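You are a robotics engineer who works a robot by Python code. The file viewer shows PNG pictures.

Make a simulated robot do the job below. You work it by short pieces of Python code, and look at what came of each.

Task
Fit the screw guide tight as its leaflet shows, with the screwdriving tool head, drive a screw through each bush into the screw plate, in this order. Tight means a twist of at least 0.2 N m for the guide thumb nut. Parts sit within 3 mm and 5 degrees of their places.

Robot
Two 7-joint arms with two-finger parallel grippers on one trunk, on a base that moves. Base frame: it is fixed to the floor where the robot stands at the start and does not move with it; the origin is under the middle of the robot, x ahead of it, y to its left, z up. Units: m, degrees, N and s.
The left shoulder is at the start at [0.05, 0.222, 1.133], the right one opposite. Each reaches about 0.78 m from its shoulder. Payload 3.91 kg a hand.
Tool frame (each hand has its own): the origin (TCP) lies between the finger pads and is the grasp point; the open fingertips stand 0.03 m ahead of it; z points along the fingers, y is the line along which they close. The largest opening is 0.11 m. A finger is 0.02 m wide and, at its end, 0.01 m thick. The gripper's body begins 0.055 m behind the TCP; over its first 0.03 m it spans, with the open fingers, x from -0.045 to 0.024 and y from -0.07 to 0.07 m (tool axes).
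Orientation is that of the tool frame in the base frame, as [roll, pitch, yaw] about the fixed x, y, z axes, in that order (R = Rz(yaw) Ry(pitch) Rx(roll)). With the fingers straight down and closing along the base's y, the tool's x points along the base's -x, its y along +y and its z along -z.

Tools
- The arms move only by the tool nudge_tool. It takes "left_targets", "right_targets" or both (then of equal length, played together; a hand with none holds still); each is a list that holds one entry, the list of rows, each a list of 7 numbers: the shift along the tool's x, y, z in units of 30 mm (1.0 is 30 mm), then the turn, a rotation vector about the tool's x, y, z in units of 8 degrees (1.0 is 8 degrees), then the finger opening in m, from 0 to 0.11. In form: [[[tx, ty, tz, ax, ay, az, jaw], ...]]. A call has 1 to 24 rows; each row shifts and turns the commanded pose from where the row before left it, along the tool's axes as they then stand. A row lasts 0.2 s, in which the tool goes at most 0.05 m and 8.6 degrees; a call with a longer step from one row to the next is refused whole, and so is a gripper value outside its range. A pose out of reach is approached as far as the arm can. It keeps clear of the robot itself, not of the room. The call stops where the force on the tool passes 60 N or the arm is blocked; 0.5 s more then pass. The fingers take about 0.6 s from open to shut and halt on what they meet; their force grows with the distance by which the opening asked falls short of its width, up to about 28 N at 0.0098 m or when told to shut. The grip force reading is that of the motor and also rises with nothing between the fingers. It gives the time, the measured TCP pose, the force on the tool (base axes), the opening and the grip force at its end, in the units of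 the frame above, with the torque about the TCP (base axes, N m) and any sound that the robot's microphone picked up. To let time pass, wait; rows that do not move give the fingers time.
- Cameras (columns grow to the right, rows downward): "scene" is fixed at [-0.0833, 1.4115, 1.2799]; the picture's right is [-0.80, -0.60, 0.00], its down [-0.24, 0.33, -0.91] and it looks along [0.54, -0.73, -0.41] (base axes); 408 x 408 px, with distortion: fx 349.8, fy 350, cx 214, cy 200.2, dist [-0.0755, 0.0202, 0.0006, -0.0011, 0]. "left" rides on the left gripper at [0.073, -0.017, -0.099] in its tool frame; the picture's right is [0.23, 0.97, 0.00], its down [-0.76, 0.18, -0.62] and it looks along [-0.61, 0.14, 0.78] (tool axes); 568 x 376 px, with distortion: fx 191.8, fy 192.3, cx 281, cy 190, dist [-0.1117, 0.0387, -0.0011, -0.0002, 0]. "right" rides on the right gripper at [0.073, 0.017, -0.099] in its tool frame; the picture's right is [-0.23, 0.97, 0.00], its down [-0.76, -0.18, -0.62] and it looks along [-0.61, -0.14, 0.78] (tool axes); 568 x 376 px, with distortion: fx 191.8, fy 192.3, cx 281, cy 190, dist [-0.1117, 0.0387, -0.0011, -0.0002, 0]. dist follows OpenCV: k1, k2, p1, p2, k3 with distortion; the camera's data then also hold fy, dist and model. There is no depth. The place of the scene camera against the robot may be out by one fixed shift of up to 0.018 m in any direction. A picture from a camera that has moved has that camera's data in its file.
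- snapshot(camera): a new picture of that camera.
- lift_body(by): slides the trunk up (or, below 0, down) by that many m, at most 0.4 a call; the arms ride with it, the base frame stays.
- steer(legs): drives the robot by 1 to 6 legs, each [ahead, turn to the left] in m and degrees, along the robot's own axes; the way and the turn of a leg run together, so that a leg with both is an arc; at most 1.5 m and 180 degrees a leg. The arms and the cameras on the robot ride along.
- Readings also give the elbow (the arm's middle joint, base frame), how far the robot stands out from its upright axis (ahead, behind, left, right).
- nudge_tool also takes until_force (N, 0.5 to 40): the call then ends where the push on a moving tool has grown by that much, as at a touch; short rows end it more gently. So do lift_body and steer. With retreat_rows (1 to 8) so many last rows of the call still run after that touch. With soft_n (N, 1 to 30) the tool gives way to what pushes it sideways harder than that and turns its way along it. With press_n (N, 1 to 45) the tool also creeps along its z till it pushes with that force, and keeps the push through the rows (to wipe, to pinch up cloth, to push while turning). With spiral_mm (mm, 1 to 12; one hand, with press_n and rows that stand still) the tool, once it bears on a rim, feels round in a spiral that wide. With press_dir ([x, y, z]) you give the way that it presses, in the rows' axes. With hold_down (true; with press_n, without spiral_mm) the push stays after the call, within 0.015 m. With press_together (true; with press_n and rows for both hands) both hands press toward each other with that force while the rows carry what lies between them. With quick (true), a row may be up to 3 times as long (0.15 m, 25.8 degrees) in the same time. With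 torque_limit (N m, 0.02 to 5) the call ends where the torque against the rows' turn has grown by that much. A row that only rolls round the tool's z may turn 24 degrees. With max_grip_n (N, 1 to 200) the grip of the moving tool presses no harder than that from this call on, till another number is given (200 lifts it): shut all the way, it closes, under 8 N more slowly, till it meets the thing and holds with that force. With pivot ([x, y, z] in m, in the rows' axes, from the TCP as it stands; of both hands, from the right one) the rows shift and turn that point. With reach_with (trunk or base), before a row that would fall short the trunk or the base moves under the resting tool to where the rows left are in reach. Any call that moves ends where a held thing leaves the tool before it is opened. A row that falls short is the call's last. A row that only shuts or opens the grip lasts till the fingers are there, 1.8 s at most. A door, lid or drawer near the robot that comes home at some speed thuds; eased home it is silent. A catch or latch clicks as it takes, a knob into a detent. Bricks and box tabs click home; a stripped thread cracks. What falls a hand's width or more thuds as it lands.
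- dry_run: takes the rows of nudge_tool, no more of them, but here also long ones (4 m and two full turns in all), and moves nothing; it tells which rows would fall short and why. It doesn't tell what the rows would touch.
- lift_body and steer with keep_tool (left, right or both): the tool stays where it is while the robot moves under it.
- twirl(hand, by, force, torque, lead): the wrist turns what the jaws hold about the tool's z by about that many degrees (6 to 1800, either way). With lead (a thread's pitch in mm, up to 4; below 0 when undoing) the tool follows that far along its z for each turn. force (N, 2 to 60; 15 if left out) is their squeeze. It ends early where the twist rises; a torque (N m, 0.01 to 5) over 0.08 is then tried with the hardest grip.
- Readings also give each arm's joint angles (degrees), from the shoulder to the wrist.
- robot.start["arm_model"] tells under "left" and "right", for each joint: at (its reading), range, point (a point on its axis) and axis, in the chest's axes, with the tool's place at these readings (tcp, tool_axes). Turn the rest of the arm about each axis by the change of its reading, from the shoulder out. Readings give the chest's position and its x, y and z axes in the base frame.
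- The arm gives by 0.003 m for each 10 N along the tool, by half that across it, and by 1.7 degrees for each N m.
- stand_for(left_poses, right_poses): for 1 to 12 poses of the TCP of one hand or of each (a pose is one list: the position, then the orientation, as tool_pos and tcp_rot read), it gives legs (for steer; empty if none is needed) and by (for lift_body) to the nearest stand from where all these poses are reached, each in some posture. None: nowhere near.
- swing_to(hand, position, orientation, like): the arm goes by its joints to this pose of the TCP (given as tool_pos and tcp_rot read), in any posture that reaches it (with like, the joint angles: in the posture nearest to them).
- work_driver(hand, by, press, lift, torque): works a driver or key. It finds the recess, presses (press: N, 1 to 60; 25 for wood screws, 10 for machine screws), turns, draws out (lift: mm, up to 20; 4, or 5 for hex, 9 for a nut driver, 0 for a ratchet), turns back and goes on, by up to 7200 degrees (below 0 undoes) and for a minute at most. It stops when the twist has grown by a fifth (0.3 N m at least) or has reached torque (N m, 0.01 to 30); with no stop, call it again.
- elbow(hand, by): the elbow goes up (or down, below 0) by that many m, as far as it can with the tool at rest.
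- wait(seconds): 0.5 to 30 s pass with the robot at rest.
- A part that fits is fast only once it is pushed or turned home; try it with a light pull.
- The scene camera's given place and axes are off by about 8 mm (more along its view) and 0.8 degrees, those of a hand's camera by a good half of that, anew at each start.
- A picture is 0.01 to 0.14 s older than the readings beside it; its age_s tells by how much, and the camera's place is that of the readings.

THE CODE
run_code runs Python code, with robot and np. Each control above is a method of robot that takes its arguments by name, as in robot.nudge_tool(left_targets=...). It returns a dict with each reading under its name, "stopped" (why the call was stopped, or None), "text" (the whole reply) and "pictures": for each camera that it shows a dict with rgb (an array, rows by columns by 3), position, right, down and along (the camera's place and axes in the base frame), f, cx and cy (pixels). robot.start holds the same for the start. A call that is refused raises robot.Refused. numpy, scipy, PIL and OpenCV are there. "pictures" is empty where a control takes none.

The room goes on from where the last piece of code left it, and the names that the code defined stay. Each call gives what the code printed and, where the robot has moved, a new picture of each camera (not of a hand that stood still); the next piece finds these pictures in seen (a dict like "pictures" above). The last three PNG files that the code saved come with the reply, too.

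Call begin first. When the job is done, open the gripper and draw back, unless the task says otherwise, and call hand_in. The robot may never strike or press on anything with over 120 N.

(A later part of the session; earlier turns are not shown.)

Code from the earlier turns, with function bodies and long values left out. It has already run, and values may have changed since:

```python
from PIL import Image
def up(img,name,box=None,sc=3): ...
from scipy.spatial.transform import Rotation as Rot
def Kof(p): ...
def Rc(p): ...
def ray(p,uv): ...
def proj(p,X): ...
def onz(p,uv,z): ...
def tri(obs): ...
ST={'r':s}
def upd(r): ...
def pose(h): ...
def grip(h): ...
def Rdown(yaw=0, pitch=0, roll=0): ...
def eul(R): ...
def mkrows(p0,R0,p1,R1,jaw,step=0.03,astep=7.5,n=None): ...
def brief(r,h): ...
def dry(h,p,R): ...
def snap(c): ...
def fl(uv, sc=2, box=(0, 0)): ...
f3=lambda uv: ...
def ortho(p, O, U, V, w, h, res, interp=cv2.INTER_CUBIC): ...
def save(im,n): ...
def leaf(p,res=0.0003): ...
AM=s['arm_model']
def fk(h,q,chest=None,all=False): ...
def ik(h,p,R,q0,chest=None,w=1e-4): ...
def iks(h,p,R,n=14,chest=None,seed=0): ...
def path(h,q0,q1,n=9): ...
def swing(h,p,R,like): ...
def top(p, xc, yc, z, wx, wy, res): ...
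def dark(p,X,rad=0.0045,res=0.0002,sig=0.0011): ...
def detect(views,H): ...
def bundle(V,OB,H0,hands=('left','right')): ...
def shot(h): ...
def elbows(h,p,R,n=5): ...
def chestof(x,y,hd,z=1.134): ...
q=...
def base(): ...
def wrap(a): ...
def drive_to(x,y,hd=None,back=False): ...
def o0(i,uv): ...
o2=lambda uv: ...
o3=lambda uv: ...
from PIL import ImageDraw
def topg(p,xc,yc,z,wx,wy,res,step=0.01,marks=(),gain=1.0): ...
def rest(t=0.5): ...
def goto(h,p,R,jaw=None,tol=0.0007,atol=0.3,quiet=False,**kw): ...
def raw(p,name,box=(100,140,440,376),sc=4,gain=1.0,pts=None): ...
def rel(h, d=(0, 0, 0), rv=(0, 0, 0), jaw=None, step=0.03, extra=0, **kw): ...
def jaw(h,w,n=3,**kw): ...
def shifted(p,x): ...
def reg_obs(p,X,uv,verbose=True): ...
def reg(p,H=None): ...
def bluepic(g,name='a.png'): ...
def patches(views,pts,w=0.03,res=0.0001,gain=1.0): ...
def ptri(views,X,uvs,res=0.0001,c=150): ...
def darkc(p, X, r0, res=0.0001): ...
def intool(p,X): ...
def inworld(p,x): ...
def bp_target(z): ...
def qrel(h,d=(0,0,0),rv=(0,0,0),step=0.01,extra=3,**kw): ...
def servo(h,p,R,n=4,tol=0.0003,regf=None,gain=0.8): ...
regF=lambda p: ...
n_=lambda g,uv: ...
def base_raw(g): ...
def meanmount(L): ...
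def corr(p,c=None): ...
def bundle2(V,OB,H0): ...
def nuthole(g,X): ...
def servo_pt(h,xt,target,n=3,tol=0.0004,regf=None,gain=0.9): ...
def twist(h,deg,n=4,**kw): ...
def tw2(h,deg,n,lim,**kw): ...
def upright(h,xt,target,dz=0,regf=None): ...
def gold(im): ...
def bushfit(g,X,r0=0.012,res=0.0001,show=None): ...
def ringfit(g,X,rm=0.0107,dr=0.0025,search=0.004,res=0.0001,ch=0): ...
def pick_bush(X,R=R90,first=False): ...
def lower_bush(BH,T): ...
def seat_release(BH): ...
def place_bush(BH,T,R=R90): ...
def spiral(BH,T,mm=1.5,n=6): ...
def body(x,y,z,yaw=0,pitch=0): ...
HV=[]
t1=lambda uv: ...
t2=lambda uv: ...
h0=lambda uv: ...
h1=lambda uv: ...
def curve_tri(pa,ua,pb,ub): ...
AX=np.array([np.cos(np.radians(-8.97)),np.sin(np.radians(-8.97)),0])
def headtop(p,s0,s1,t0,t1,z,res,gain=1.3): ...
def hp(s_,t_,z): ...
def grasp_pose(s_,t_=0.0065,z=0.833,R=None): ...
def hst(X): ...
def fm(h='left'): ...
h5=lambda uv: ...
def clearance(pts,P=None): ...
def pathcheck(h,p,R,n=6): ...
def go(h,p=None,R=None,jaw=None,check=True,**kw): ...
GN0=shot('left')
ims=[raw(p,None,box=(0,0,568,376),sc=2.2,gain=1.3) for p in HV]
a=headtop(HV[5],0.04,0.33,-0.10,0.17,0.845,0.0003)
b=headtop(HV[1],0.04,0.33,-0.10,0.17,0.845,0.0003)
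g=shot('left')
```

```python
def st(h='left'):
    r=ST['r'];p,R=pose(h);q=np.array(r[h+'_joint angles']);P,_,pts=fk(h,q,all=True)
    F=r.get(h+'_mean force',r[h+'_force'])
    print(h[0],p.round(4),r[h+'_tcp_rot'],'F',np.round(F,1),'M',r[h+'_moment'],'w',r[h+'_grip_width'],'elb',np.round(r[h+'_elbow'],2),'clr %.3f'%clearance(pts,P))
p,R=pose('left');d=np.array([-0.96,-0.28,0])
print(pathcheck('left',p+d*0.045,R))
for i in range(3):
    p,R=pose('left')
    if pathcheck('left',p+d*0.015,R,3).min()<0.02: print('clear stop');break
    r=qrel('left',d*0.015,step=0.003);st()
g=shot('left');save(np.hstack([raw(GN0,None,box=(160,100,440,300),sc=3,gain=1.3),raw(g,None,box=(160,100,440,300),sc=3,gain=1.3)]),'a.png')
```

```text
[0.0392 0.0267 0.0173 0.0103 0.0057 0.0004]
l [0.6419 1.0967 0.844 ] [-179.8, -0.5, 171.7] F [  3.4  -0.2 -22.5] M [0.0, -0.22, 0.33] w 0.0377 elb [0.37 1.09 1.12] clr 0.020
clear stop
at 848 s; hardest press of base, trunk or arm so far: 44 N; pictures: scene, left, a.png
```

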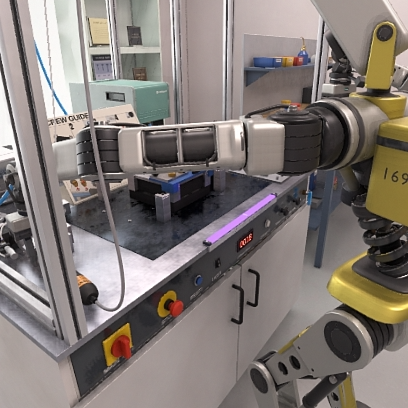

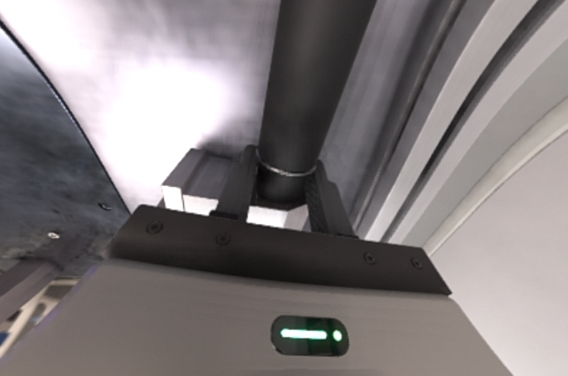

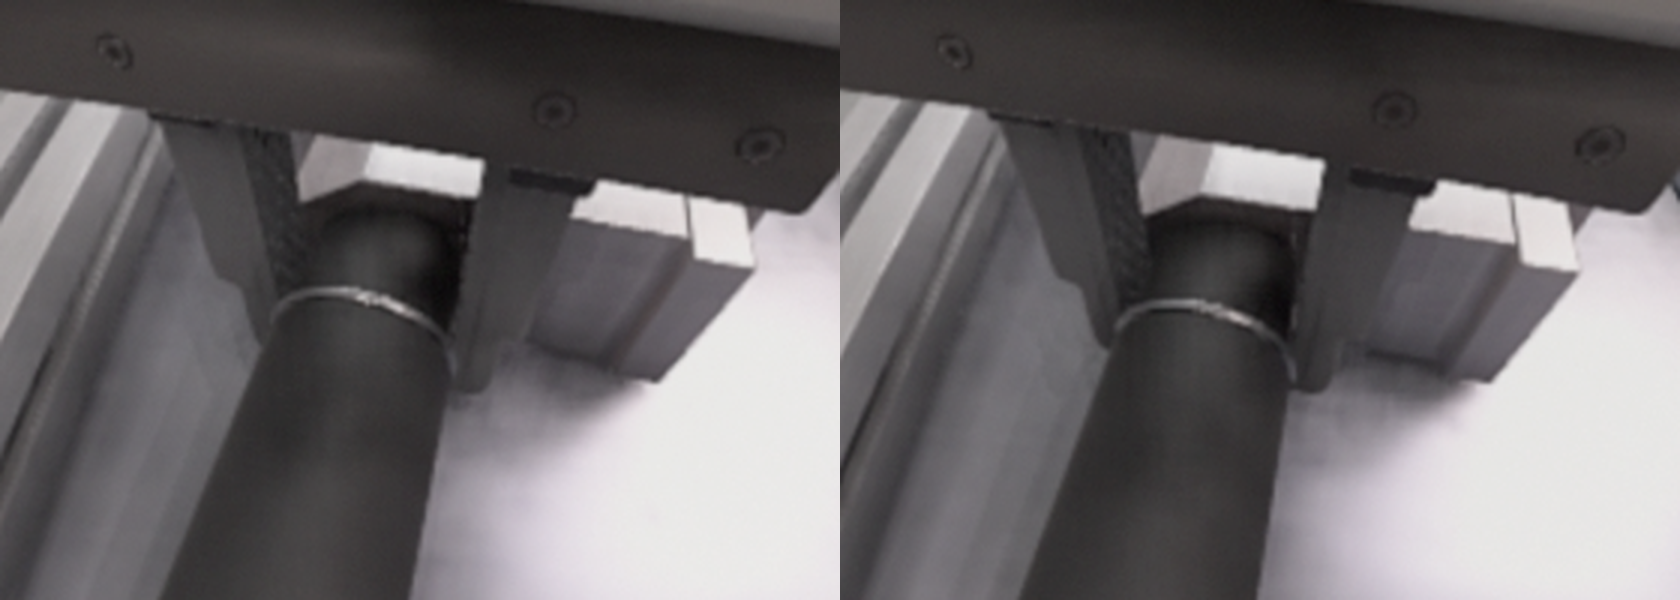

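```python
def swd(h,p,R,x=None,y=None,hd=None,z=None):
    b=base();x=b[0] if x is None else x;y=b[1] if y is None else y;hd=b[2] if hd is None else hd
    z=ST['r']['chest position'][2] if z is None else z
    sh=np.array([x,y,z])+Rot.from_euler('z',hd,degrees=True).apply([0.05,0.222 if h=='left' else -0.222,0])
    return np.linalg.norm(np.array(p)-R[:,2]*0.19-sh)
p,R=pose('left');print(swd('left',p,R),[ (d,round(swd('left',p,R,hd=base()[2]+d),3)) for d in (4,6,8,10)])
r=upd(robot.steer(legs=[[0,6]],keep_tool='left'));print(r['stopped'],base());st()
p,R=pose('left');print(swd('left',p,R),pathcheck('left',p+d*0.03,R,4))
```

```text
0.5578506490633609 [(4, np.float64(0.568)), (6, np.float64(0.573)), (8, np.float64(0.579)), (10, np.float64(0.585))]
None [0.0132, 0.7053, -12.4]
l [0.6389 1.1    0.8459] [179.9, -0.9, 171.9] F [ -3.    2.7 -18.2] M [0.08, -0.1, 0.27] w 0.0377 elb [0.36 1.07 1.11] clr 0.033
0.5727958567228594 [0.034  0.0232 0.0141 0.006 ]
at 851 s; hardest press of base, trunk or arm so far: 44 N; pictures: scene, right
```

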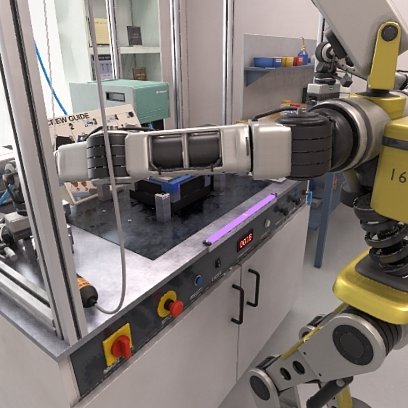

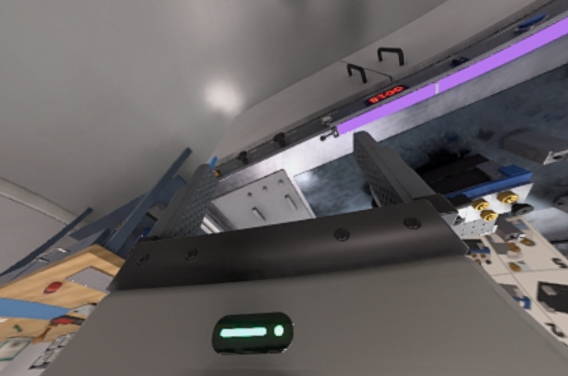

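```python
g=shot('left')
r=qrel('left',(0,0,-0.007),step=0.002);st()
g2=shot('left')
jaw('left',0.065,n=4);st()
g3=shot('left')
p,R=pose('left')
print(pathcheck('left',p+[0,0,0.09],R,4))
r=qrel('left',(0,-0.004,0.05),step=0.01);st()
g4=shot('left')
save(np.vstack([np.hstack([raw(x,None,box=(160,100,440,300),sc=3,gain=1.3) for x in (GN0,g)]),np.hstack([raw(x,None,box=(160,100,440,300),sc=3,gain=1.3) for x in (g3,g4)])]),'a.png')
```

```text
l [0.6389 1.0999 0.8459] [179.8, -1.0, 171.9] F [ 0.8  2.1 -5.7] M [-0.02, -0.06, 0.01] w 0.0377 elb [0.36 1.07 1.11] clr 0.035
left t 855.9 pos [0.6393, 1.1019, 0.8451] rot [179.8, -1.0, 171.9] F [-0.3, 0.2, -0.3] M [-0.01, 0.01, -0.02] w 0.0646 gf 0.1 stop: None
    left joints allow a turn about the tool's z of: [160.0, -180.0] | hardest press of base, trunk or arm so far: 44 N | stops so far: 4
l [0.6393 1.1019 0.8451] [179.8, -1.0, 171.9] F [-0.1 -0.1 -2. ] M [-0.01, 0.01, -0.02] w 0.0646 elb [0.36 1.07 1.11] clr 0.036
[0.0377 0.031  0.027  0.0252]
l [0.6387 1.0983 0.8894] [179.8, -1.0, 171.9] F [ 0.1 -0.1  0.1] M [0.02, -0.01, -0.01] w 0.0646 elb [0.36 1.08 1.13] clr 0.028
at 858 s; hardest press of base, trunk or arm so far: 44 N; pictures: scene, left, a.png
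```

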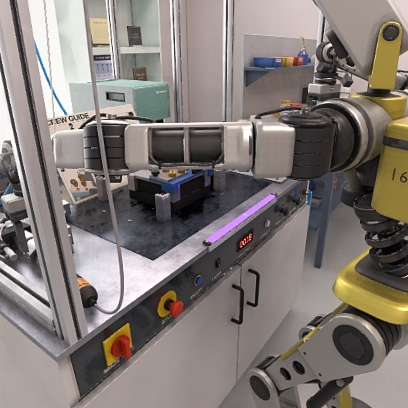

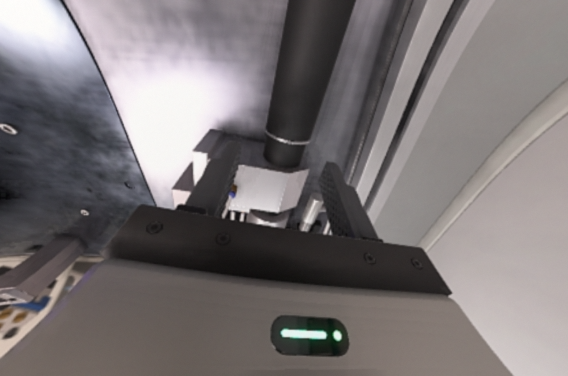

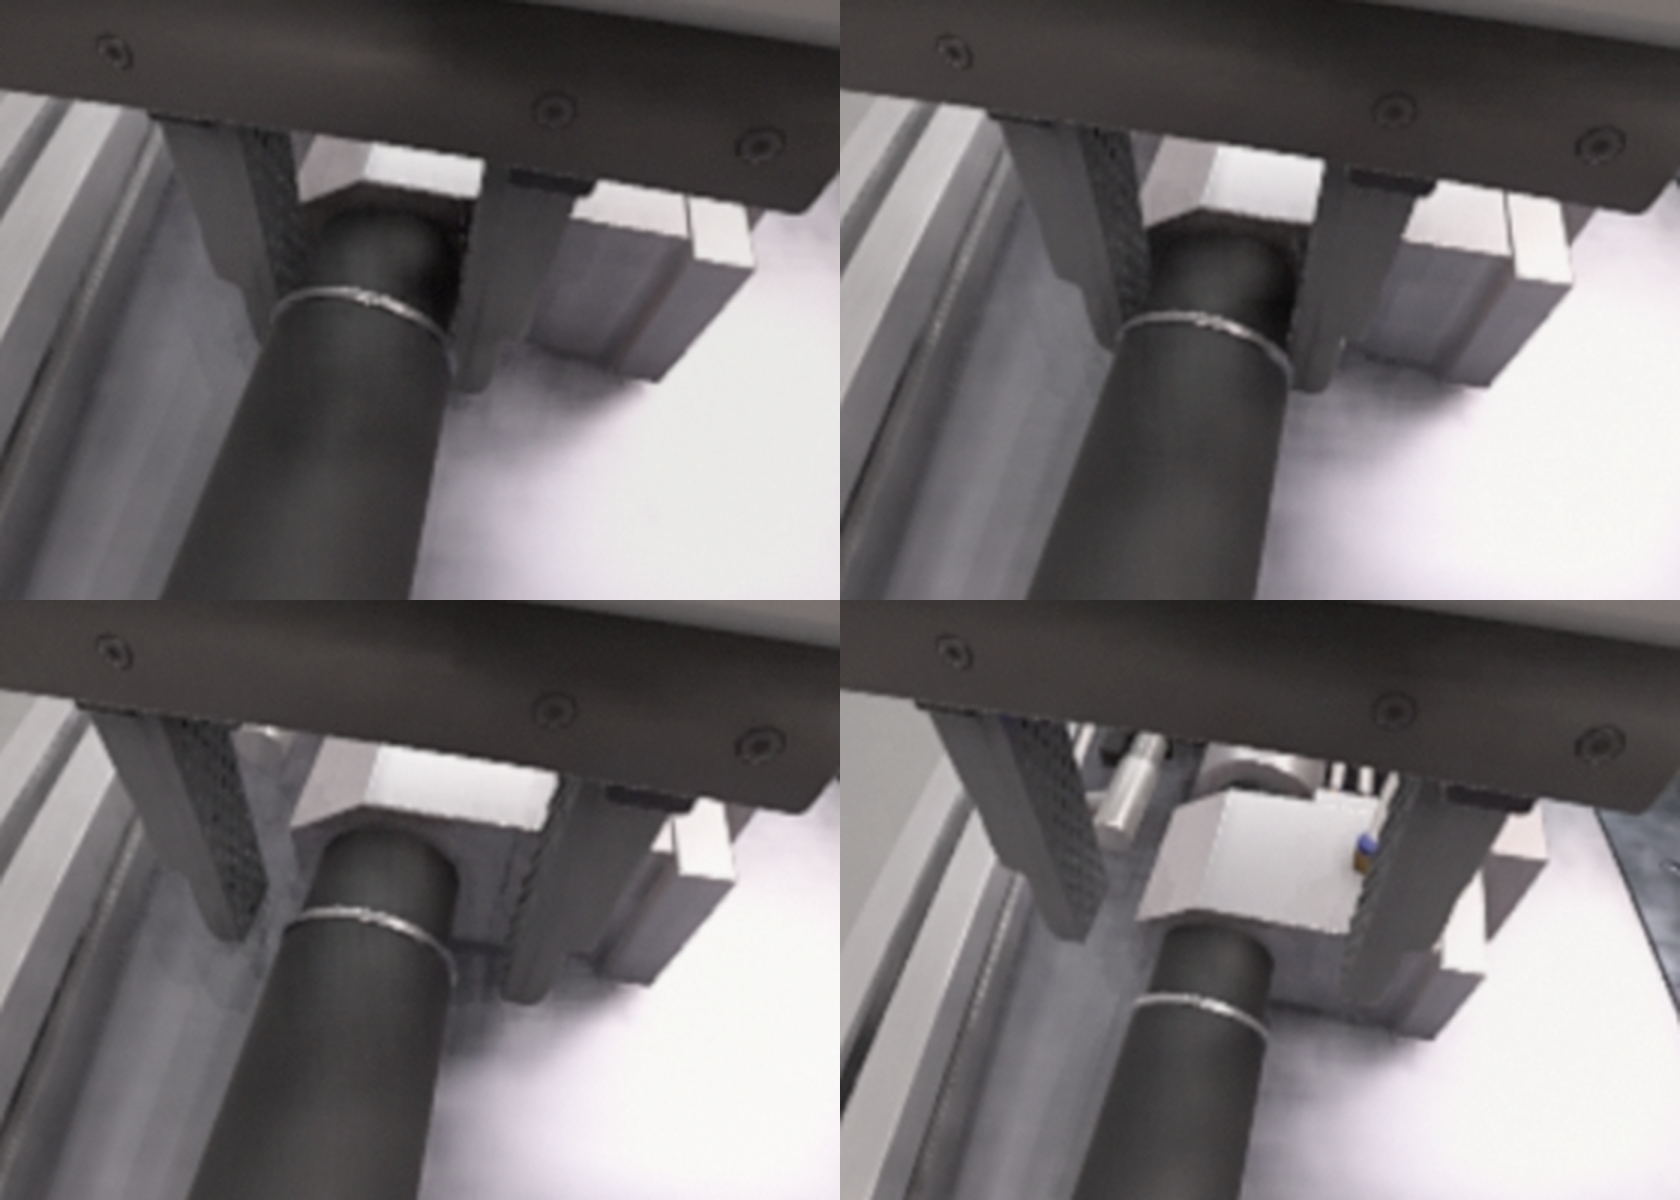

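```python
p,R=pose('left')
p1=p+[-0.015,-0.035,0.03];p2=p+[-0.04,-0.16,0.12]
print(pathcheck('left',p1,R,4))
go('left',p1,R,step=0.015,quiet=True);st()
print(pathcheck('left',p2,R,5))
go('left',p2,R,step=0.02,quiet=True);st()
# candidate stands for the drag
Rg=Rdown(-8);q=np.array(ST['r']['left_joint angles'])
for bx,by,hd in [(0.08,0.55,-10),(0.08,0.55,-20),(0.08,0.58,-15),(0.08,0.52,-25)]:
    ch=chestof(bx,by,hd,1.10);out=[];qq=q.copy()
    for a in np.linspace(0,1,5):
        P=np.array([0.639,1.101,0.837])*(1-a)+np.array([0.49,1.04,0.84])*a
        qq,e=ik('left',P,Rg,qq,ch);PP,_,pts=fk('left',qq,ch,True);out.append((round(clearance(pts,PP),3),round(e,4),round(swd('left',P,Rg,bx,by,hd,1.10),3)))
    print(bx,by,hd,[tuple(map(float,o)) for o in out],qq.round())
```

```text
[0.0283 0.0232 0.0193 0.0169]
Traceback (most recent call last):
  File "code112", line 4, in <module>
    go('left',p1,R,step=0.015,quiet=True);st()
    ~~^^^^^^^^^^^^^^^^^^^^^^^^^^^^^^^^^^^
  File "code97", line 22, in go
    if c[1:].min()<min(0.02,c[0]): raise RuntimeError('post clearance %s'%c)
                                   ^^^^^^^^^^^^^^^^^^^^^^^^^^^^^^^^^^^^^^^^^
RuntimeError: post clearance [0.0283 0.0254 0.0223 0.0199 0.0181 0.0168]
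at 858 s; hardest press of base, trunk or arm so far: 44 N; pictures: none, as the robot has not moved
```

```python
r=upd(robot.steer(legs=[[-0.015,0]],keep_tool='left'));print(r['stopped'],base());st()
p,R=pose('left')
p1=p+[-0.012,-0.03,0.035];p2=p+[-0.02,-0.16,0.12]
print(pathcheck('left',p1,R,4))
go('left',p1,R,step=0.015,quiet=True);st()
print(pathcheck('left',p2,R,5))
```

```text
None [0.0009, 0.7112, -12.7]
l [0.639  1.0984 0.8895] [179.8, -1.0, 171.9] F [-0.3 -0.1  0.1] M [0.01, -0.01, -0.04] w 0.0646 elb [0.36 1.06 1.12] clr 0.044
[0.0465 0.0398 0.0358 0.0321]
l [0.6258 1.0703 0.9245] [179.8, -1.0, 171.9] F [0.5 0.  0.5] M [-0.04, -0.03, -0.02] w 0.0646 elb [0.34 1.08 1.15] clr 0.029
[0.0304 0.033  0.038  0.0465 0.0589]
at 860 s; hardest press of base, trunk or arm so far: 44 N; pictures: scene, right, left
```

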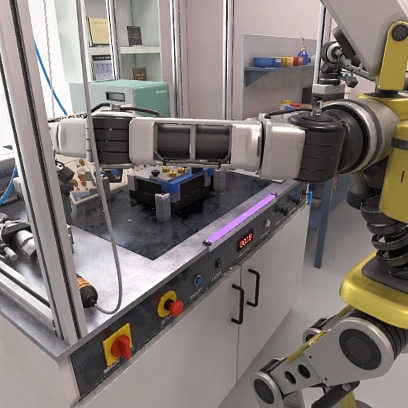

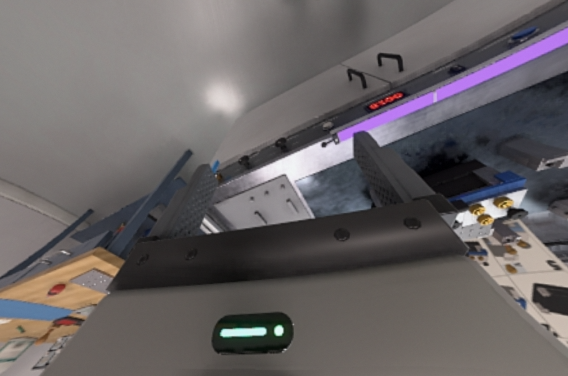

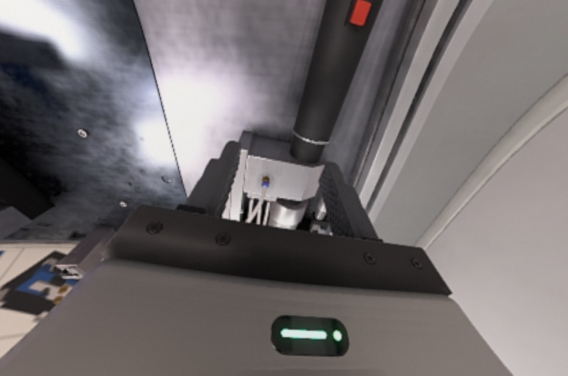

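```python
go('left',p2,R,step=0.02,quiet=True);st()
Rg=Rdown(-8);q=np.array(ST['r']['left_joint angles'])
for bx,by,hd in [(0.08,0.55,-10),(0.08,0.55,-20),(0.08,0.58,-15),(0.08,0.52,-25),(0.08,0.6,-10),(0.08,0.6,0)]:
    ch=chestof(bx,by,hd,1.10);out=[];qq=q.copy()
    for a in np.linspace(0,1,5):
        P=np.array([0.639,1.101,0.837])*(1-a)+np.array([0.49,1.04,0.84])*a
        qq,e=ik('left',P,Rg,qq,ch);PP,_,pts=fk('left',qq,ch,True);out.append((round(clearance(pts,PP),3),round(e,4),round(swd('left',P,Rg,bx,by,hd,1.10),3)))
    print(bx,by,hd,[tuple(map(float,o)) for o in out],qq.round())
print(base(),pose('right')[0])
```

```text
l [0.6188 0.9347 1.0075] [179.8, -1.0, 171.9] F [0.4 0.4 0.7] M [-0.01, 0.03, -0.05] w 0.0646 elb [0.36 1.05 1.18] clr 0.059
0.08 0.55 -10 [(0.12, 0.0, 0.586), (0.073, 0.0, 0.547), (0.061, 0.0, 0.509), (0.061, 0.0, 0.471), (0.067, 0.0, 0.433)] [  86.   96. -100.   93.   90.  -77.   -1.]
0.08 0.55 -20 [(0.101, 0.0, 0.57), (0.073, 0.0, 0.532), (0.064, 0.0, 0.494), (0.065, 0.0, 0.457), (0.073, 0.0, 0.42)] [  87.  112. -101.   97.   90.  -76.   -4.]
0.08 0.58 -15 [(0.075, 0.0, 0.559), (0.052, 0.0, 0.52), (0.046, 0.0, 0.482), (0.048, 0.0, 0.443), (0.057, 0.0, 0.405)] [  90.  104. -103.  101.   88.  -77.    4.]
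0.08 0.52 -25 [(0.124, 0.0, 0.585), (0.095, 0.0, 0.548), (0.082, 0.0, 0.511), (0.079, 0.0, 0.475), (0.076, 0.0, 0.44)] [ 75. 119. -98.  91.  98. -69. -13.]
0.08 0.6 -10 [(0.062, 0.0, 0.559), (0.04, 0.0, 0.519), (0.033, 0.0, 0.48), (0.035, 0.0, 0.441), (0.044, 0.0, 0.402)] [  91.   94. -104.  101.   87.  -77.    9.]
0.08 0.6 0 [(0.096, 0.0, 0.585), (0.05, 0.0, 0.545), (0.038, 0.0, 0.506), (0.035, 0.0, 0.466), (0.043, 0.0, 0.427)] [  91.   77. -104.   95.   89.  -77.   10.]
[0.0008, 0.7112, -12.7] [0.268  0.3425 1.0788]
at 863 s; hardest press of base, trunk or arm so far: 44 N; pictures: scene, left
```

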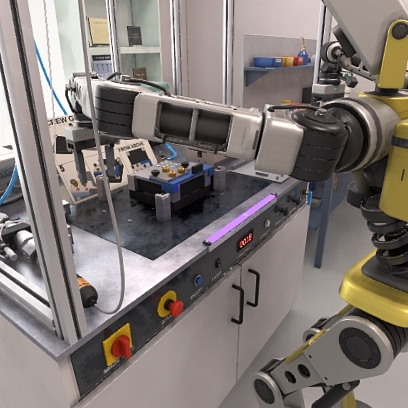

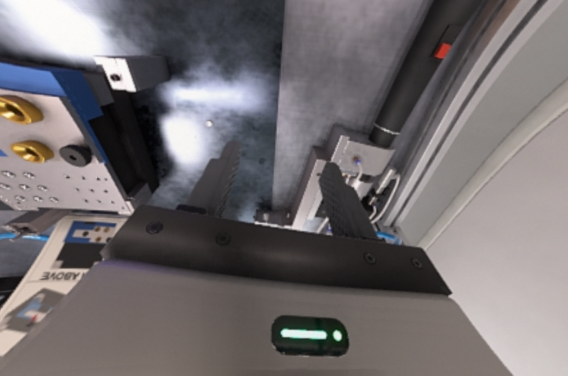

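```python
from scipy.spatial.transform import Slerp
GRP={'left':np.array([-0.078,0.088,0.037]),'right':np.array([0.116,0.005,0.035])}
MID=(GRP['left']+GRP['right'])/2
R0g=Rdown(0)
def Rz(a): return Rot.from_euler('z',a,degrees=True).as_matrix()
def Rx(a): return Rot.from_euler('x',a,degrees=True).as_matrix()
def Ry(a): return Rot.from_euler('y',a,degrees=True).as_matrix()
def RH(yaw,dip,roll): return Rz(yaw)@Ry(dip)@Rx(roll)   # dip>0: nose down
def hands(m,RHd): return {h:(np.array(m)+RHd@(GRP[h]-MID),RHd@R0g) for h in GRP}
def segd(a,b,c,d):
    X=a+np.linspace(0,1,12)[:,None]*(b-a);Y=c+np.linspace(0,1,12)[:,None]*(d-c)
    return np.linalg.norm(X[:,None]-Y[None],axis=2).min()
def armsegs(pts,P,R): return [(pts[1],pts[3],0.06),(pts[3],pts[5],0.055),(pts[5],P-R[:,2]*0.09,0.05)]
def evalpath(keys,q0,n=4,verbose=True):
    # keys: list of (mid, RH, chest)
    q={h:np.array(q0[h],float) for h in q0};res=[]
    for i in range(len(keys)-1):
        (m0,A,c0),(m1,B,c1)=keys[i],keys[i+1];sl=Slerp([0,1],Rot.from_matrix([A,B]))
        for a in np.linspace(0,1,n+1)[(0 if i==0 else 1):]:
            m=np.array(m0)*(1-a)+np.array(m1)*a;RR=sl(a).as_matrix();c=np.array(c0)*(1-a)+np.array(c1)*a;ch=chestof(*c)
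            hs=hands(m,RR);sg={};s=''
            for h in hs:
                q[h],e=ik(h,hs[h][0],hs[h][1],q[h],ch);P,Rq,pts=fk(h,q[h],ch,True);sg[h]=armsegs(pts,P,Rq)
                rg=np.array(AM[h]['range']);mg=np.minimum(q[h]-rg[:,0],rg[:,1]-q[h]).min()
                s+=' %s%s e%.0f mg%.0f cl%.0f'%(h[0],q[h].round().astype(int).tolist(),e*1e3,mg,clearance(pts,P)*1e3)
            dd=min(segd(a_[0],a_[1],b_[0],b_[1])-a_[2]-b_[2] for a_ in sg['left'] for b_ in sg['right'])
            W=lambda v:m+RR@(np.array(v)-MID)
            if verbose: print('%d %.2f'%(i,a),s,'arms%.0f'%(dd*1e3),'tip',W([0.316,0.088,0.027]).round(2),'rear',W([-0.285,0.088,0.027]).round(2))
    return q
N0=np.array([0.49,1.04,0.837]);A0=RH(3,0,0);m0=N0+A0@(MID-GRP['left'])
tipm=lambda tip,RR:np.array(tip)-RR@(np.array([0.316,0.088,0.027])-MID)
RF=RH(-80,90,0)@np.eye(3)
def RV(psi): # vertical, fingers pointing along psi
    return Rz(psi)@np.array([[0,0,-1],[0,-1,0],[-1,0,0.]])
keys=[(m0,A0,(0.085,0.70,50,1.06)),(m0+[0,0,0.17],A0,(0.085,0.70,50,1.23)),
      ((0.56,0.85,1.06),RH(-50,5,0),(0.085,0.70,25,1.23)),
      ((0.55,0.78,1.14),RH(-80,30,40),(0.085,0.70,10,1.23)),
      ((0.58,0.72,1.23),RH(-85,65,75),(0.085,0.70,5,1.23)),
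      (tipm((0.63,0.65,0.95),RV(5)),RV(5),(0.085,0.70,5,1.23)),
      (tipm((0.63,0.65,0.89),RV(5)),RV(5),(0.085,0.70,5,1.23))]
print(np.round(RH(-85,90,90)-RV(5),2))
q0={'left':[95,50,-90,70,90,-90,0],'right':[97,30,-90,90,-85,90,-80]}
q=evalpath(keys,q0)
```

```text
[[ 0.  0.  0.]
 [-0.  0. -0.]
 [ 0.  0.  0.]]
0 0.00  l[87, -15, -92, 38, 89, -87, 6] e0 mg8 cl74 r[88, 32, -94, 50, -88, 85, -115] e0 mg30 cl172 arms100 tip [0.88 1.06 0.83] rear [0.28 1.03 0.83]
0 0.25  l[87, -15, -92, 38, 89, -87, 6] e0 mg8 cl74 r[88, 32, -94, 50, -88, 85, -115] e0 mg30 cl172 arms100 tip [0.88 1.06 0.87] rear [0.28 1.03 0.87]
0 0.50  l[87, -15, -92, 38, 89, -87, 6] e0 mg8 cl74 r[88, 32, -94, 50, -88, 85, -115] e0 mg30 cl172 arms100 tip [0.88 1.06 0.91] rear [0.28 1.03 0.91]
0 0.75  l[87, -15, -92, 38, 89, -87, 6] e0 mg8 cl74 r[88, 32, -94, 50, -88, 85, -115] e0 mg30 cl172 arms100 tip [0.88 1.06 0.95] rear [0.28 1.03 0.95]
0 1.00  l[87, -15, -92, 38, 89, -87, 6] e0 mg8 cl74 r[88, 32, -94, 50, -88, 85, -115] e0 mg30 cl172 arms100 tip [0.88 1.06 1.  ] rear [0.28 1.03 1.  ]
1 0.25  l[89, -5, -92, 51, 90, -89, 3] e0 mg18 cl72 r[89, 35, -94, 64, -87, 86, -98] e0 mg29 cl233 arms101 tip [0.88 0.95 1.  ] rear [0.29 1.06 1.02]
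1 0.50  l[91, 2, -91, 60, 91, -92, -3] e0 mg23 cl71 r[90, 38, -93, 75, -87, 86, -82] e0 mg29 cl294 arms101 tip [0.86 0.85 1.01] rear [0.31 1.09 1.04]
1 0.75  l[92, 7, -91, 65, 91, -94, -10] e0 mg21 cl70 r[91, 39, -93, 84, -85, 87, -67] e0 mg28 cl351 arms101 tip [0.83 0.74 1.02] rear [0.35 1.1  1.06]
1 1.00  l[94, 11, -91, 69, 92, -96, -17] e0 mg19 cl67 r[93, 40, -92, 92, -84, 87, -53] e0 mg28 cl377 arms101 tip [0.78 0.65 1.03] rear [0.4  1.11 1.08]
2 0.25  l[100, 13, -93, 77, 86, -97, -17] e0 mg18 cl60 r[92, 46, -90, 105, -91, 77, -39] e0 mg38 cl318 arms101 tip [0.75 0.6  1.03] rear [0.44 1.11 1.13]
2 0.50  l[105, 14, -95, 85, 80, -99, -19] e0 mg16 cl61 r[89, 49, -89, 116, -103, 68, -23] e0 mg28 cl274 arms101 tip [0.71 0.57 1.03] rear [0.48 1.1  1.18]
2 0.75  l[111, 14, -97, 92, 75, -101, -21] e0 mg14 cl70 r[84, 50, -87, 125, -120, 63, -6] e0 mg19 cl245 arms101 tip [0.67 0.54 1.02] rear [0.51 1.07 1.25]
2 1.00  l[116, 14, -99, 98, 69, -102, -24] e0 mg13 cl85 r[77, 47, -85, 130, -140, 64, 12] e0 mg14 cl233 arms101 tip [0.63 0.52 1.01] rear [0.54 1.04 1.31]
3 0.25  l[120, 10, -101, 97, 65, -102, -30] e0 mg13 cl112 r[71, 46, -82, 132, -155, 66, 25] e0 mg9 cl231 arms101 tip [0.62 0.52 1.  ] rear [0.57 0.99 1.37]
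3 0.50  l[125, 7, -103, 97, 60, -101, -36] e0 mg14 cl136 r[83, 43, -94, 131, -162, 66, 45] e14 mg2 cl240 arms84 tip [0.61 0.53 0.99] rear [0.58 0.94 1.43]
3 0.75  l[129, 4, -105, 97, 55, -99, -42] e0 mg16 cl158 r[133, 1, -145, 129, -162, 70, 119] e21 mg2 cl399 arms8 tip [0.61 0.54 0.98] rear [0.59 0.88 1.48]
3 1.00  l[132, 2, -107, 98, 50, -95, -48] e0 mg20 cl175 r[130, -4, -145, 125, -162, 80, 130] e12 mg2 cl402 arms-16 tip [0.61 0.56 0.98] rear [0.59 0.82 1.52]
4 0.25  l[133, 0, -108, 96, 48, -91, -54] e0 mg23 cl188 r[128, -5, -145, 122, -162, 82, 135] e6 mg2 cl402 arms-27 tip [0.61 0.58 0.97] rear [0.6  0.78 1.53]
4 0.50  l[133, -3, -110, 93, 46, -87, -59] e0 mg20 cl199 r[126, -4, -144, 119, -162, 84, 139] e0 mg2 cl400 arms-33 tip [0.62 0.6  0.96] rear [0.62 0.73 1.54]
4 0.75  l[133, -5, -111, 91, 45, -83, -65] e0 mg18 cl210 r[124, -4, -141, 115, -159, 86, 141] e0 mg5 cl392 arms-43 tip [0.62 0.63 0.95] rear [0.62 0.69 1.55]
4 1.00  l[134, -7, -112, 89, 43, -79, -70] e0 mg16 cl219 r[122, -3, -139, 111, -157, 87, 144] e0 mg7 cl381 arms-51 tip [0.63 0.65 0.95] rear [0.63 0.65 1.55]
5 0.25  l[133, -7, -113, 90, 42, -79, -68] e0 mg16 cl220 r[120, -4, -140, 110, -158, 88, 145] e0 mg6 cl381 arms-57 tip [0.63 0.65 0.94] rear [0.63 0.65 1.54]
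5 0.50  l[131, -8, -114, 91, 41, -80, -66] e0 mg15 cl222 r[118, -5, -141, 109, -159, 89, 146] e0 mg5 cl381 arms-62 tip [0.63 0.65 0.92] rear [0.63 0.65 1.52]
5 0.75  l[130, -8, -115, 92, 39, -81, -64] e0 mg15 cl224 r[115, -6, -142, 108, -160, 90, 147] e0 mg4 cl381 arms-67 tip [0.63 0.65 0.9 ] rear [0.63 0.65 1.51]
5 1.00  l[129, -9, -117, 93, 38, -82, -62] e0 mg14 cl226 r[113, -7, -143, 106, -161, 91, 148] e0 mg3 cl381 arms-71 tip [0.63 0.65 0.89] rear [0.63 0.65 1.49]
at 863 s; hardest press of base, trunk or arm so far: 44 N; pictures: none, as the robot has not moved
```

```python
RGR={'left':Rdown(0),'right':Rdown(180)}
def hands(m,RHd): return {h:(np.array(m)+RHd@(GRP[h]-MID),RHd@RGR[h]) for h in GRP}
q0={'left':[95,50,-90,70,90,-90,0],'right':[88,32,-94,50,92,-85,-115]}
keys=[(m0,A0,(0.085,0.70,50,1.06)),(m0+[0,0,0.17],A0,(0.085,0.70,50,1.23)),
      ((0.56,0.85,1.06),RH(-45,10,0),(0.085,0.70,20,1.23)),
      ((0.57,0.76,1.15),RH(-70,40,35),(0.085,0.70,0,1.23)),
      ((0.60,0.71,1.23),RH(-80,70,70),(0.085,0.70,-5,1.23)),
      (tipm((0.63,0.65,0.95),RV(0)),RV(0),(0.085,0.70,-5,1.23)),
      (tipm((0.63,0.65,0.89),RV(0)),RV(0),(0.085,0.70,-5,1.23))]
q=evalpath(keys,q0,n=2)
print('final variants')
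for psi,c in [(0,(0.02,0.69,0,1.2)),(0,(-0.03,0.69,0,1.2)),(15,(0.02,0.55,15,1.2)),(-15,(0.02,0.85,-15,1.2)),(10,(0.0,0.69,0,1.2))]:
    k=(tipm((0.63,0.65,0.9),RV(psi)),RV(psi),c);print(psi,c);evalpath([k,k],q,n=1)
```

```text
0 0.00  l[87, -15, -92, 38, 89, -87, 6] e0 mg8 cl74 r[88, 32, -94, 50, 92, -85, -115] e0 mg30 cl172 arms100 tip [0.88 1.06 0.83] rear [0.28 1.03 0.83]
0 0.50  l[87, -15, -92, 38, 89, -87, 6] e0 mg8 cl74 r[88, 32, -94, 50, 92, -85, -115] e0 mg30 cl172 arms100 tip [0.88 1.06 0.91] rear [0.28 1.03 0.91]
0 1.00  l[87, -15, -92, 38, 89, -87, 6] e0 mg8 cl74 r[88, 32, -94, 50, 92, -85, -115] e0 mg30 cl172 arms100 tip [0.88 1.06 1.  ] rear [0.28 1.03 1.  ]
1 0.50  l[91, 5, -92, 63, 91, -94, 2] e0 mg21 cl69 r[89, 32, -92, 68, 96, -86, -89] e0 mg29 cl289 arms101 tip [0.87 0.86 1.  ] rear [0.31 1.07 1.05]
1 1.00  l[95, 16, -92, 74, 94, -101, -7] e0 mg14 cl50 r[90, 32, -91, 82, 100, -85, -66] e0 mg30 cl380 arms101 tip [0.8  0.67 1.  ] rear [0.38 1.09 1.1 ]
2 0.50  l[107, 15, -97, 81, 86, -111, -12] e0 mg4 cl78 r[85, 40, -85, 100, 93, -63, -49] e0 mg44 cl268 arms101 tip [0.74 0.59 0.99] rear [0.46 1.07 1.23]
2 1.00  l[123, 9, -110, 85, 84, -113, -21] e0 mg2 cl156 r[75, 40, -80, 110, 72, -44, -25] e0 mg34 cl212 arms101 tip [0.69 0.55 0.97] rear [0.53 0.98 1.36]
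3 0.50  l[130, 3, -114, 86, 72, -109, -37] e0 mg6 cl202 r[55, 34, -65, 117, 32, -45, 6] e0 mg27 cl231 arms101 tip [0.66 0.55 0.96] rear [0.59 0.89 1.45]
3 1.00  l[137, 0, -118, 91, 61, -100, -50] e0 mg15 cl226 r[41, 16, -55, 115, -3, -51, 25] e0 mg29 cl309 arms101 tip [0.65 0.58 0.96] rear [0.61 0.78 1.53]
4 0.50  l[139, 1, -120, 97, 53, -89, -57] e0 mg24 cl220 r[36, 3, -53, 109, -26, -59, 37] e0 mg26 cl379 arms101 tip [0.63 0.61 0.95] rear [0.63 0.72 1.54]
4 1.00  l[141, 4, -121, 102, 44, -77, -64] e0 mg26 cl205 r[36, -9, -52, 97, -44, -66, 52] e0 mg14 cl365 arms101 tip [0.63 0.65 0.95] rear [0.63 0.65 1.55]
5 0.50  l[137, 4, -122, 104, 41, -80, -60] e0 mg25 cl208 r[34, -8, -54, 96, -47, -64, 57] e0 mg15 cl365 arms101 tip [0.63 0.65 0.92] rear [0.63 0.65 1.52]
5 1.00  l[134, 2, -124, 105, 38, -82, -56] e0 mg23 cl215 r[32, -6, -55, 93, -51, -61, 62] e0 mg17 cl365 arms101 tip [0.63 0.65 0.89] rear [0.63 0.65 1.49]
final variants
0 (0.02, 0.69, 0, 1.2)
0 0.00  l[131, -1, -123, 86, 38, -66, -66] e0 mg22 cl230 r[41, -7, -48, 85, -45, -60, 59] e0 mg16 cl365 arms101 tip [0.63 0.65 0.9 ] rear [0.63 0.65 1.5 ]
0 1.00  l[131, -1, -123, 86, 38, -66, -66] e0 mg22 cl230 r[41, -7, -48, 85, -45, -60, 59] e0 mg16 cl365 arms101 tip [0.63 0.65 0.9 ] rear [0.63 0.65 1.5 ]
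0 (-0.03, 0.69, 0, 1.2)
0 0.00  l[126, -4, -125, 73, 37, -58, -69] e0 mg19 cl254 r[48, -9, -46, 71, -44, -53, 64] e0 mg14 cl365 arms101 tip [0.63 0.65 0.9 ] rear [0.63 0.65 1.5 ]
0 1.00  l[126, -4, -125, 73, 37, -58, -69] e0 mg19 cl254 r[48, -9, -46, 71, -44, -53, 64] e0 mg14 cl365 arms101 tip [0.63 0.65 0.9 ] rear [0.63 0.65 1.5 ]
15 (0.02, 0.55, 15, 1.2)
0 0.00  l[130, -5, -123, 81, 39, -66, -67] e0 mg18 cl334 r[41, -4, -47, 87, -42, -59, 58] e0 mg19 cl340 arms101 tip [0.63 0.65 0.9 ] rear [0.63 0.65 1.5 ]
0 1.00  l[130, -5, -123, 81, 39, -66, -67] e0 mg18 cl334 r[41, -4, -47, 87, -42, -59, 58] e0 mg19 cl340 arms101 tip [0.63 0.65 0.9 ] rear [0.63 0.65 1.5 ]
-15 (0.02, 0.85, -15, 1.2)
0 0.00  l[129, -2, -125, 79, 37, -61, -68] e0 mg21 cl141 r[46, -9, -47, 76, -45, -56, 63] e0 mg14 cl319 arms101 tip [0.63 0.65 0.9 ] rear [0.63 0.65 1.5 ]
0 1.00  l[129, -2, -125, 79, 37, -61, -68] e0 mg21 cl141 r[46, -9, -47, 76, -45, -56, 63] e0 mg14 cl319 arms101 tip [0.63 0.65 0.9 ] rear [0.63 0.65 1.5 ]
10 (0.0, 0.69, 0, 1.2)
0 0.00  l[127, -8, -123, 73, 43, -72, -71] e0 mg15 cl267 r[43, 0, -49, 89, -33, -51, 56] e0 mg23 cl394 arms100 tip [0.63 0.65 0.9 ] rear [0.63 0.65 1.5 ]
0 1.00  l[127, -8, -123, 73, 43, -72, -71] e0 mg15 cl267 r[43, 0, -49, 89, -33, -51, 56] e0 mg23 cl394 arms100 tip [0.63 0.65 0.9 ] rear [0.63 0.65 1.5 ]
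at 863 s; hardest press of base, trunk or arm so far: 44 N; pictures: none, as the robot has not moved
```

```python
go('left',(0.58,0.88,1.05),Rdown(-8),step=0.03,quiet=True);st()
drive_to(0.075,0.55,-15);st();st('right')
```

```text
l [0.5786 0.8815 1.0549] [-180.0, 0.2, 171.8] F [-0.8  0.3  0.2] M [-0.01, 0.02, -0.01] w 0.0646 elb [0.35 1.05 1.21] clr 0.057
[0.0757, 0.5517, -15.4] None
l [0.661 0.701 1.053] [-179.9, 0.1, 169.5] F [0.1 0.3 1.2] M [-0.02, 0.0, 0.0] w 0.0646 elb [0.44 0.89 1.21] clr 0.224
r [0.3252 0.175  1.0793] [-180.0, 0.0, 164.7] F [-0.6 -0.2  1.1] M [0.0, 0.01, 0.0] w 0.1101 elb [0.1  0.03 1.17] clr 0.090
at 870 s; hardest press of base, trunk or arm so far: 44 N; pictures: scene, right, left
```

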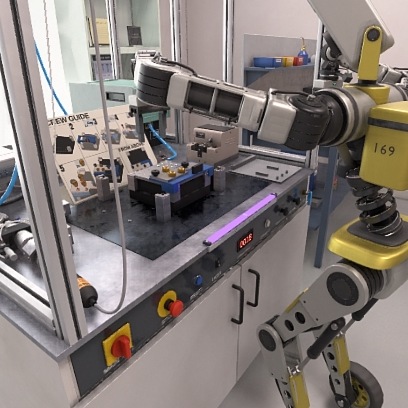

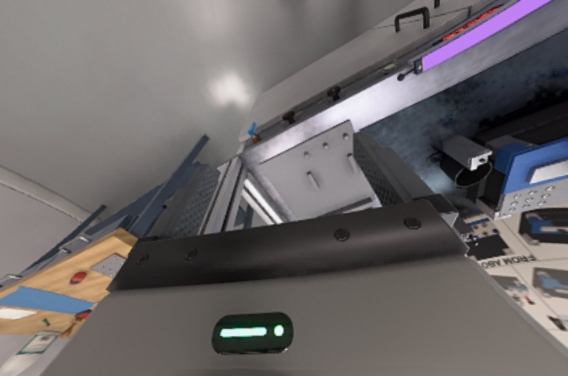

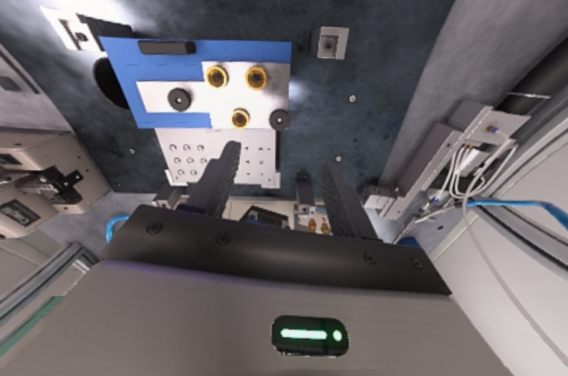

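```python
r=upd(robot.lift_body(by=-0.05));print(r['chest position'])
go('left',(0.57,0.92,0.99),Rdown(-8),jaw=0.07,step=0.03,quiet=True);st()
go('left',(0.575,1.07,0.95),Rdown(-8),step=0.025,quiet=True);st()
go('left',(0.602,1.106,0.90),Rdown(-8),step=0.015,quiet=True);st()
g=shot('left')
def wtop(p,O,yaw,s0,s1,t0,t1,z,res,gain=1.3):
    ax=np.array([np.cos(np.radians(yaw)),np.sin(np.radians(yaw)),0]);ay=np.array([-ax[1],ax[0],0])
    im=ortho(p,np.array([O[0],O[1],z])+ax*s1+ay*t1,-ay,-ax,t1-t0,s1-s0,res);im=Image.fromarray((255*(im/255.)**(1/gain)).astype('u1'));d=ImageDraw.Draw(im)
    for a in np.arange(np.ceil(s0*100),s1*100): v=(s1-a/100)/res;d.line([(0,v),(8,v)],fill=(255,255,0));d.text((10,v-5),'%d'%(a*10),fill=(255,255,0))
    for a in np.arange(np.ceil(t0*100),t1*100): u=(t1-a/100)/res;d.line([(u,0),(u,8)],fill=(255,255,0));d.text((u-6,10),'%d'%(a*10),fill=(255,255,0))
    u=t1/res;d.line([(u,0),(u,im.size[1])],fill=(255,0,0));v=s1/res;d.line([(0,v),(im.size[0],v)],fill=(255,0,0))
    return np.array(im)
save(wtop(g,(0.602,1.106),-8,-0.11,0.1,-0.1,0.08,0.827,0.00025),'a.png')
```

```text
[0.0752, 0.553, 1.0877]
l [0.5713 0.9212 0.9891] [-179.8, -0.2, 171.9] F [ 0.  -0.5 -0.3] M [0.01, 0.0, 0.02] w 0.0697 elb [0.31 1.02 1.11] clr 0.101
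l [0.5719 1.0699 0.9495] [179.8, 0.0, 172.2] F [-0.5 -0.1 -0.1] M [0.02, -0.03, 0.01] w 0.0697 elb [0.29 1.03 1.1 ] clr 0.063
l [0.6038 1.1052 0.9001] [-179.9, -0.1, 171.8] F [-0.7 -0.8  0.2] M [0.05, 0.0, 0.0] w 0.0697 elb [0.33 1.01 1.09] clr 0.065
at 876 s; hardest press of base, trunk or arm so far: 44 N; pictures: scene, right, left, a.png
```

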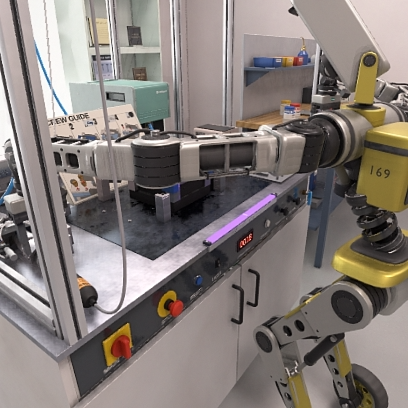

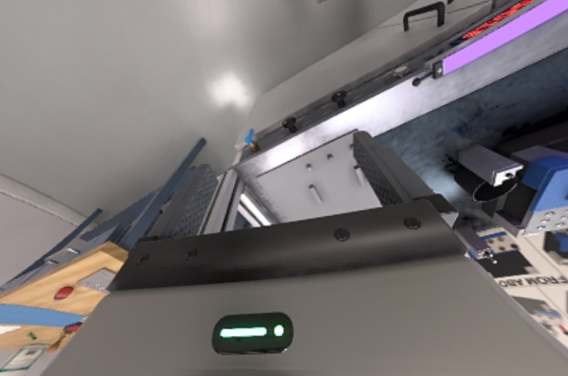

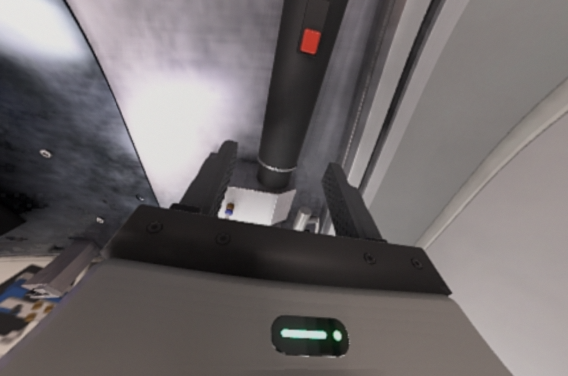

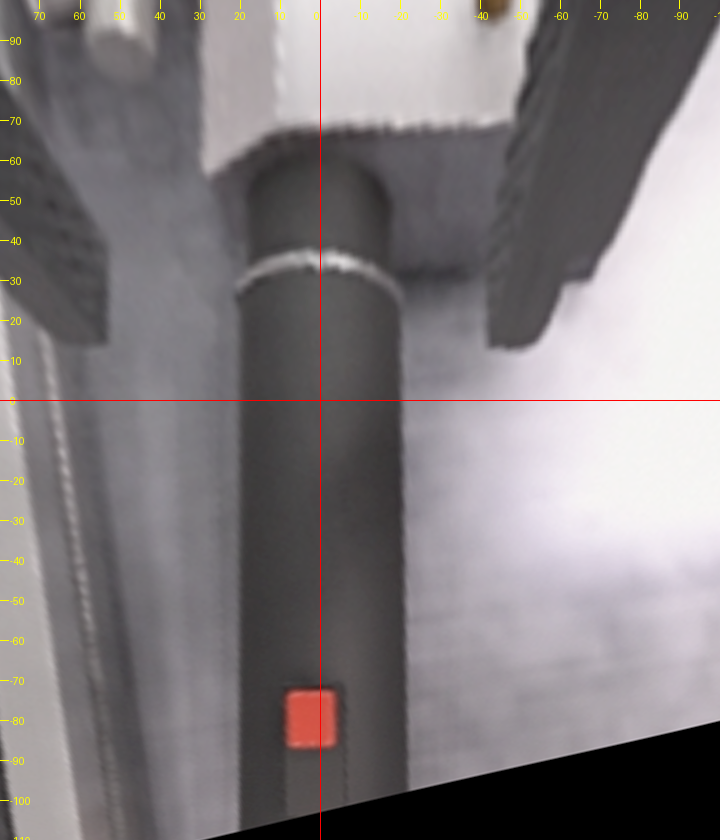

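```python
go('left',(0.603,1.1055,0.838),Rdown(-8),step=0.01,quiet=True,until_force=8);st()
jaw('left',0.0,n=5);st()
G0=shot('left')
for i in range(4):
    r=qrel('left',(0,0,0.003),step=0.002);st()
d=np.array([-0.92,-0.39,0])
for i in range(3):
    r=qrel('left',d*0.012,step=0.003);st()
g=shot('left');save(np.hstack([raw(G0,None,box=(160,100,440,376),sc=3,gain=1.3),raw(g,None,box=(160,100,440,376),sc=3,gain=1.3)]),'a.png')
```

```text
l [0.6046 1.1062 0.8391] [179.9, 0.1, 171.8] F [0.1 0.  0.2] M [0.01, -0.03, 0.02] w 0.0697 elb [0.34 1.01 1.08] clr 0.067
left t 880.7 pos [0.6046, 1.1057, 0.8391] rot [-180.0, 0.1, 172.3] F [-2.1, -4.3, 0.4] M [0.04, -0.04, 0.05] w 0.0393 gf 28.1 stop: None
    left joints allow a turn about the tool's z of: [140.0, -190.0] | hardest press of base, trunk or arm so far: 44 N | stops so far: 4
l [0.6046 1.1057 0.8391] [-180.0, 0.1, 172.3] F [-1.5 -3.   0.1] M [0.04, -0.04, 0.05] w 0.0393 elb [0.34 1.01 1.08] clr 0.067
l [0.6046 1.1057 0.8391] [-180.0, 0.1, 172.3] F [-0.7 -2.3 -7.4] M [0.02, -0.09, 0.02] w 0.0393 elb [0.33 1.01 1.08] clr 0.066
l [0.6049 1.1066 0.8392] [-180.0, 0.1, 172.1] F [  0.3  -0.6 -14.4] M [0.02, -0.08, -0.09] w 0.0393 elb [0.33 1.01 1.08] clr 0.066
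l [0.6035 1.1067 0.8408] [-179.9, 0.2, 172.1] F [ -2.    0.4 -18.8] M [-0.01, -0.1, -0.05] w 0.0393 elb [0.34 1.01 1.08] clr 0.066
l [0.6045 1.1064 0.842 ] [-179.9, 0.1, 172.2] F [ -2.8   0.9 -19.5] M [-0.02, -0.13, 0.02] w 0.0393 elb [0.33 1.01 1.08] clr 0.066
l [0.5943 1.1002 0.8425] [-179.9, 0.6, 172.7] F [  3.9  -0.1 -20. ] M [-0.03, -0.23, 0.28] w 0.0393 elb [0.32 1.02 1.08] clr 0.058
l [0.5852 1.0968 0.8429] [-180.0, 0.5, 173.1] F [  4.5  -0.3 -20.2] M [-0.03, -0.18, 0.46] w 0.0395 elb [0.31 1.03 1.08] clr 0.054
l [0.5734 1.0934 0.8493] [179.8, 0.3, 173.3] F [  3.6   0.7 -20.5] M [0.06, -0.13, 0.55] w 0.0395 elb [0.29 1.03 1.09] clr 0.051
at 890 s; hardest press of base, trunk or arm so far: 44 N; pictures: scene, left, a.png
```

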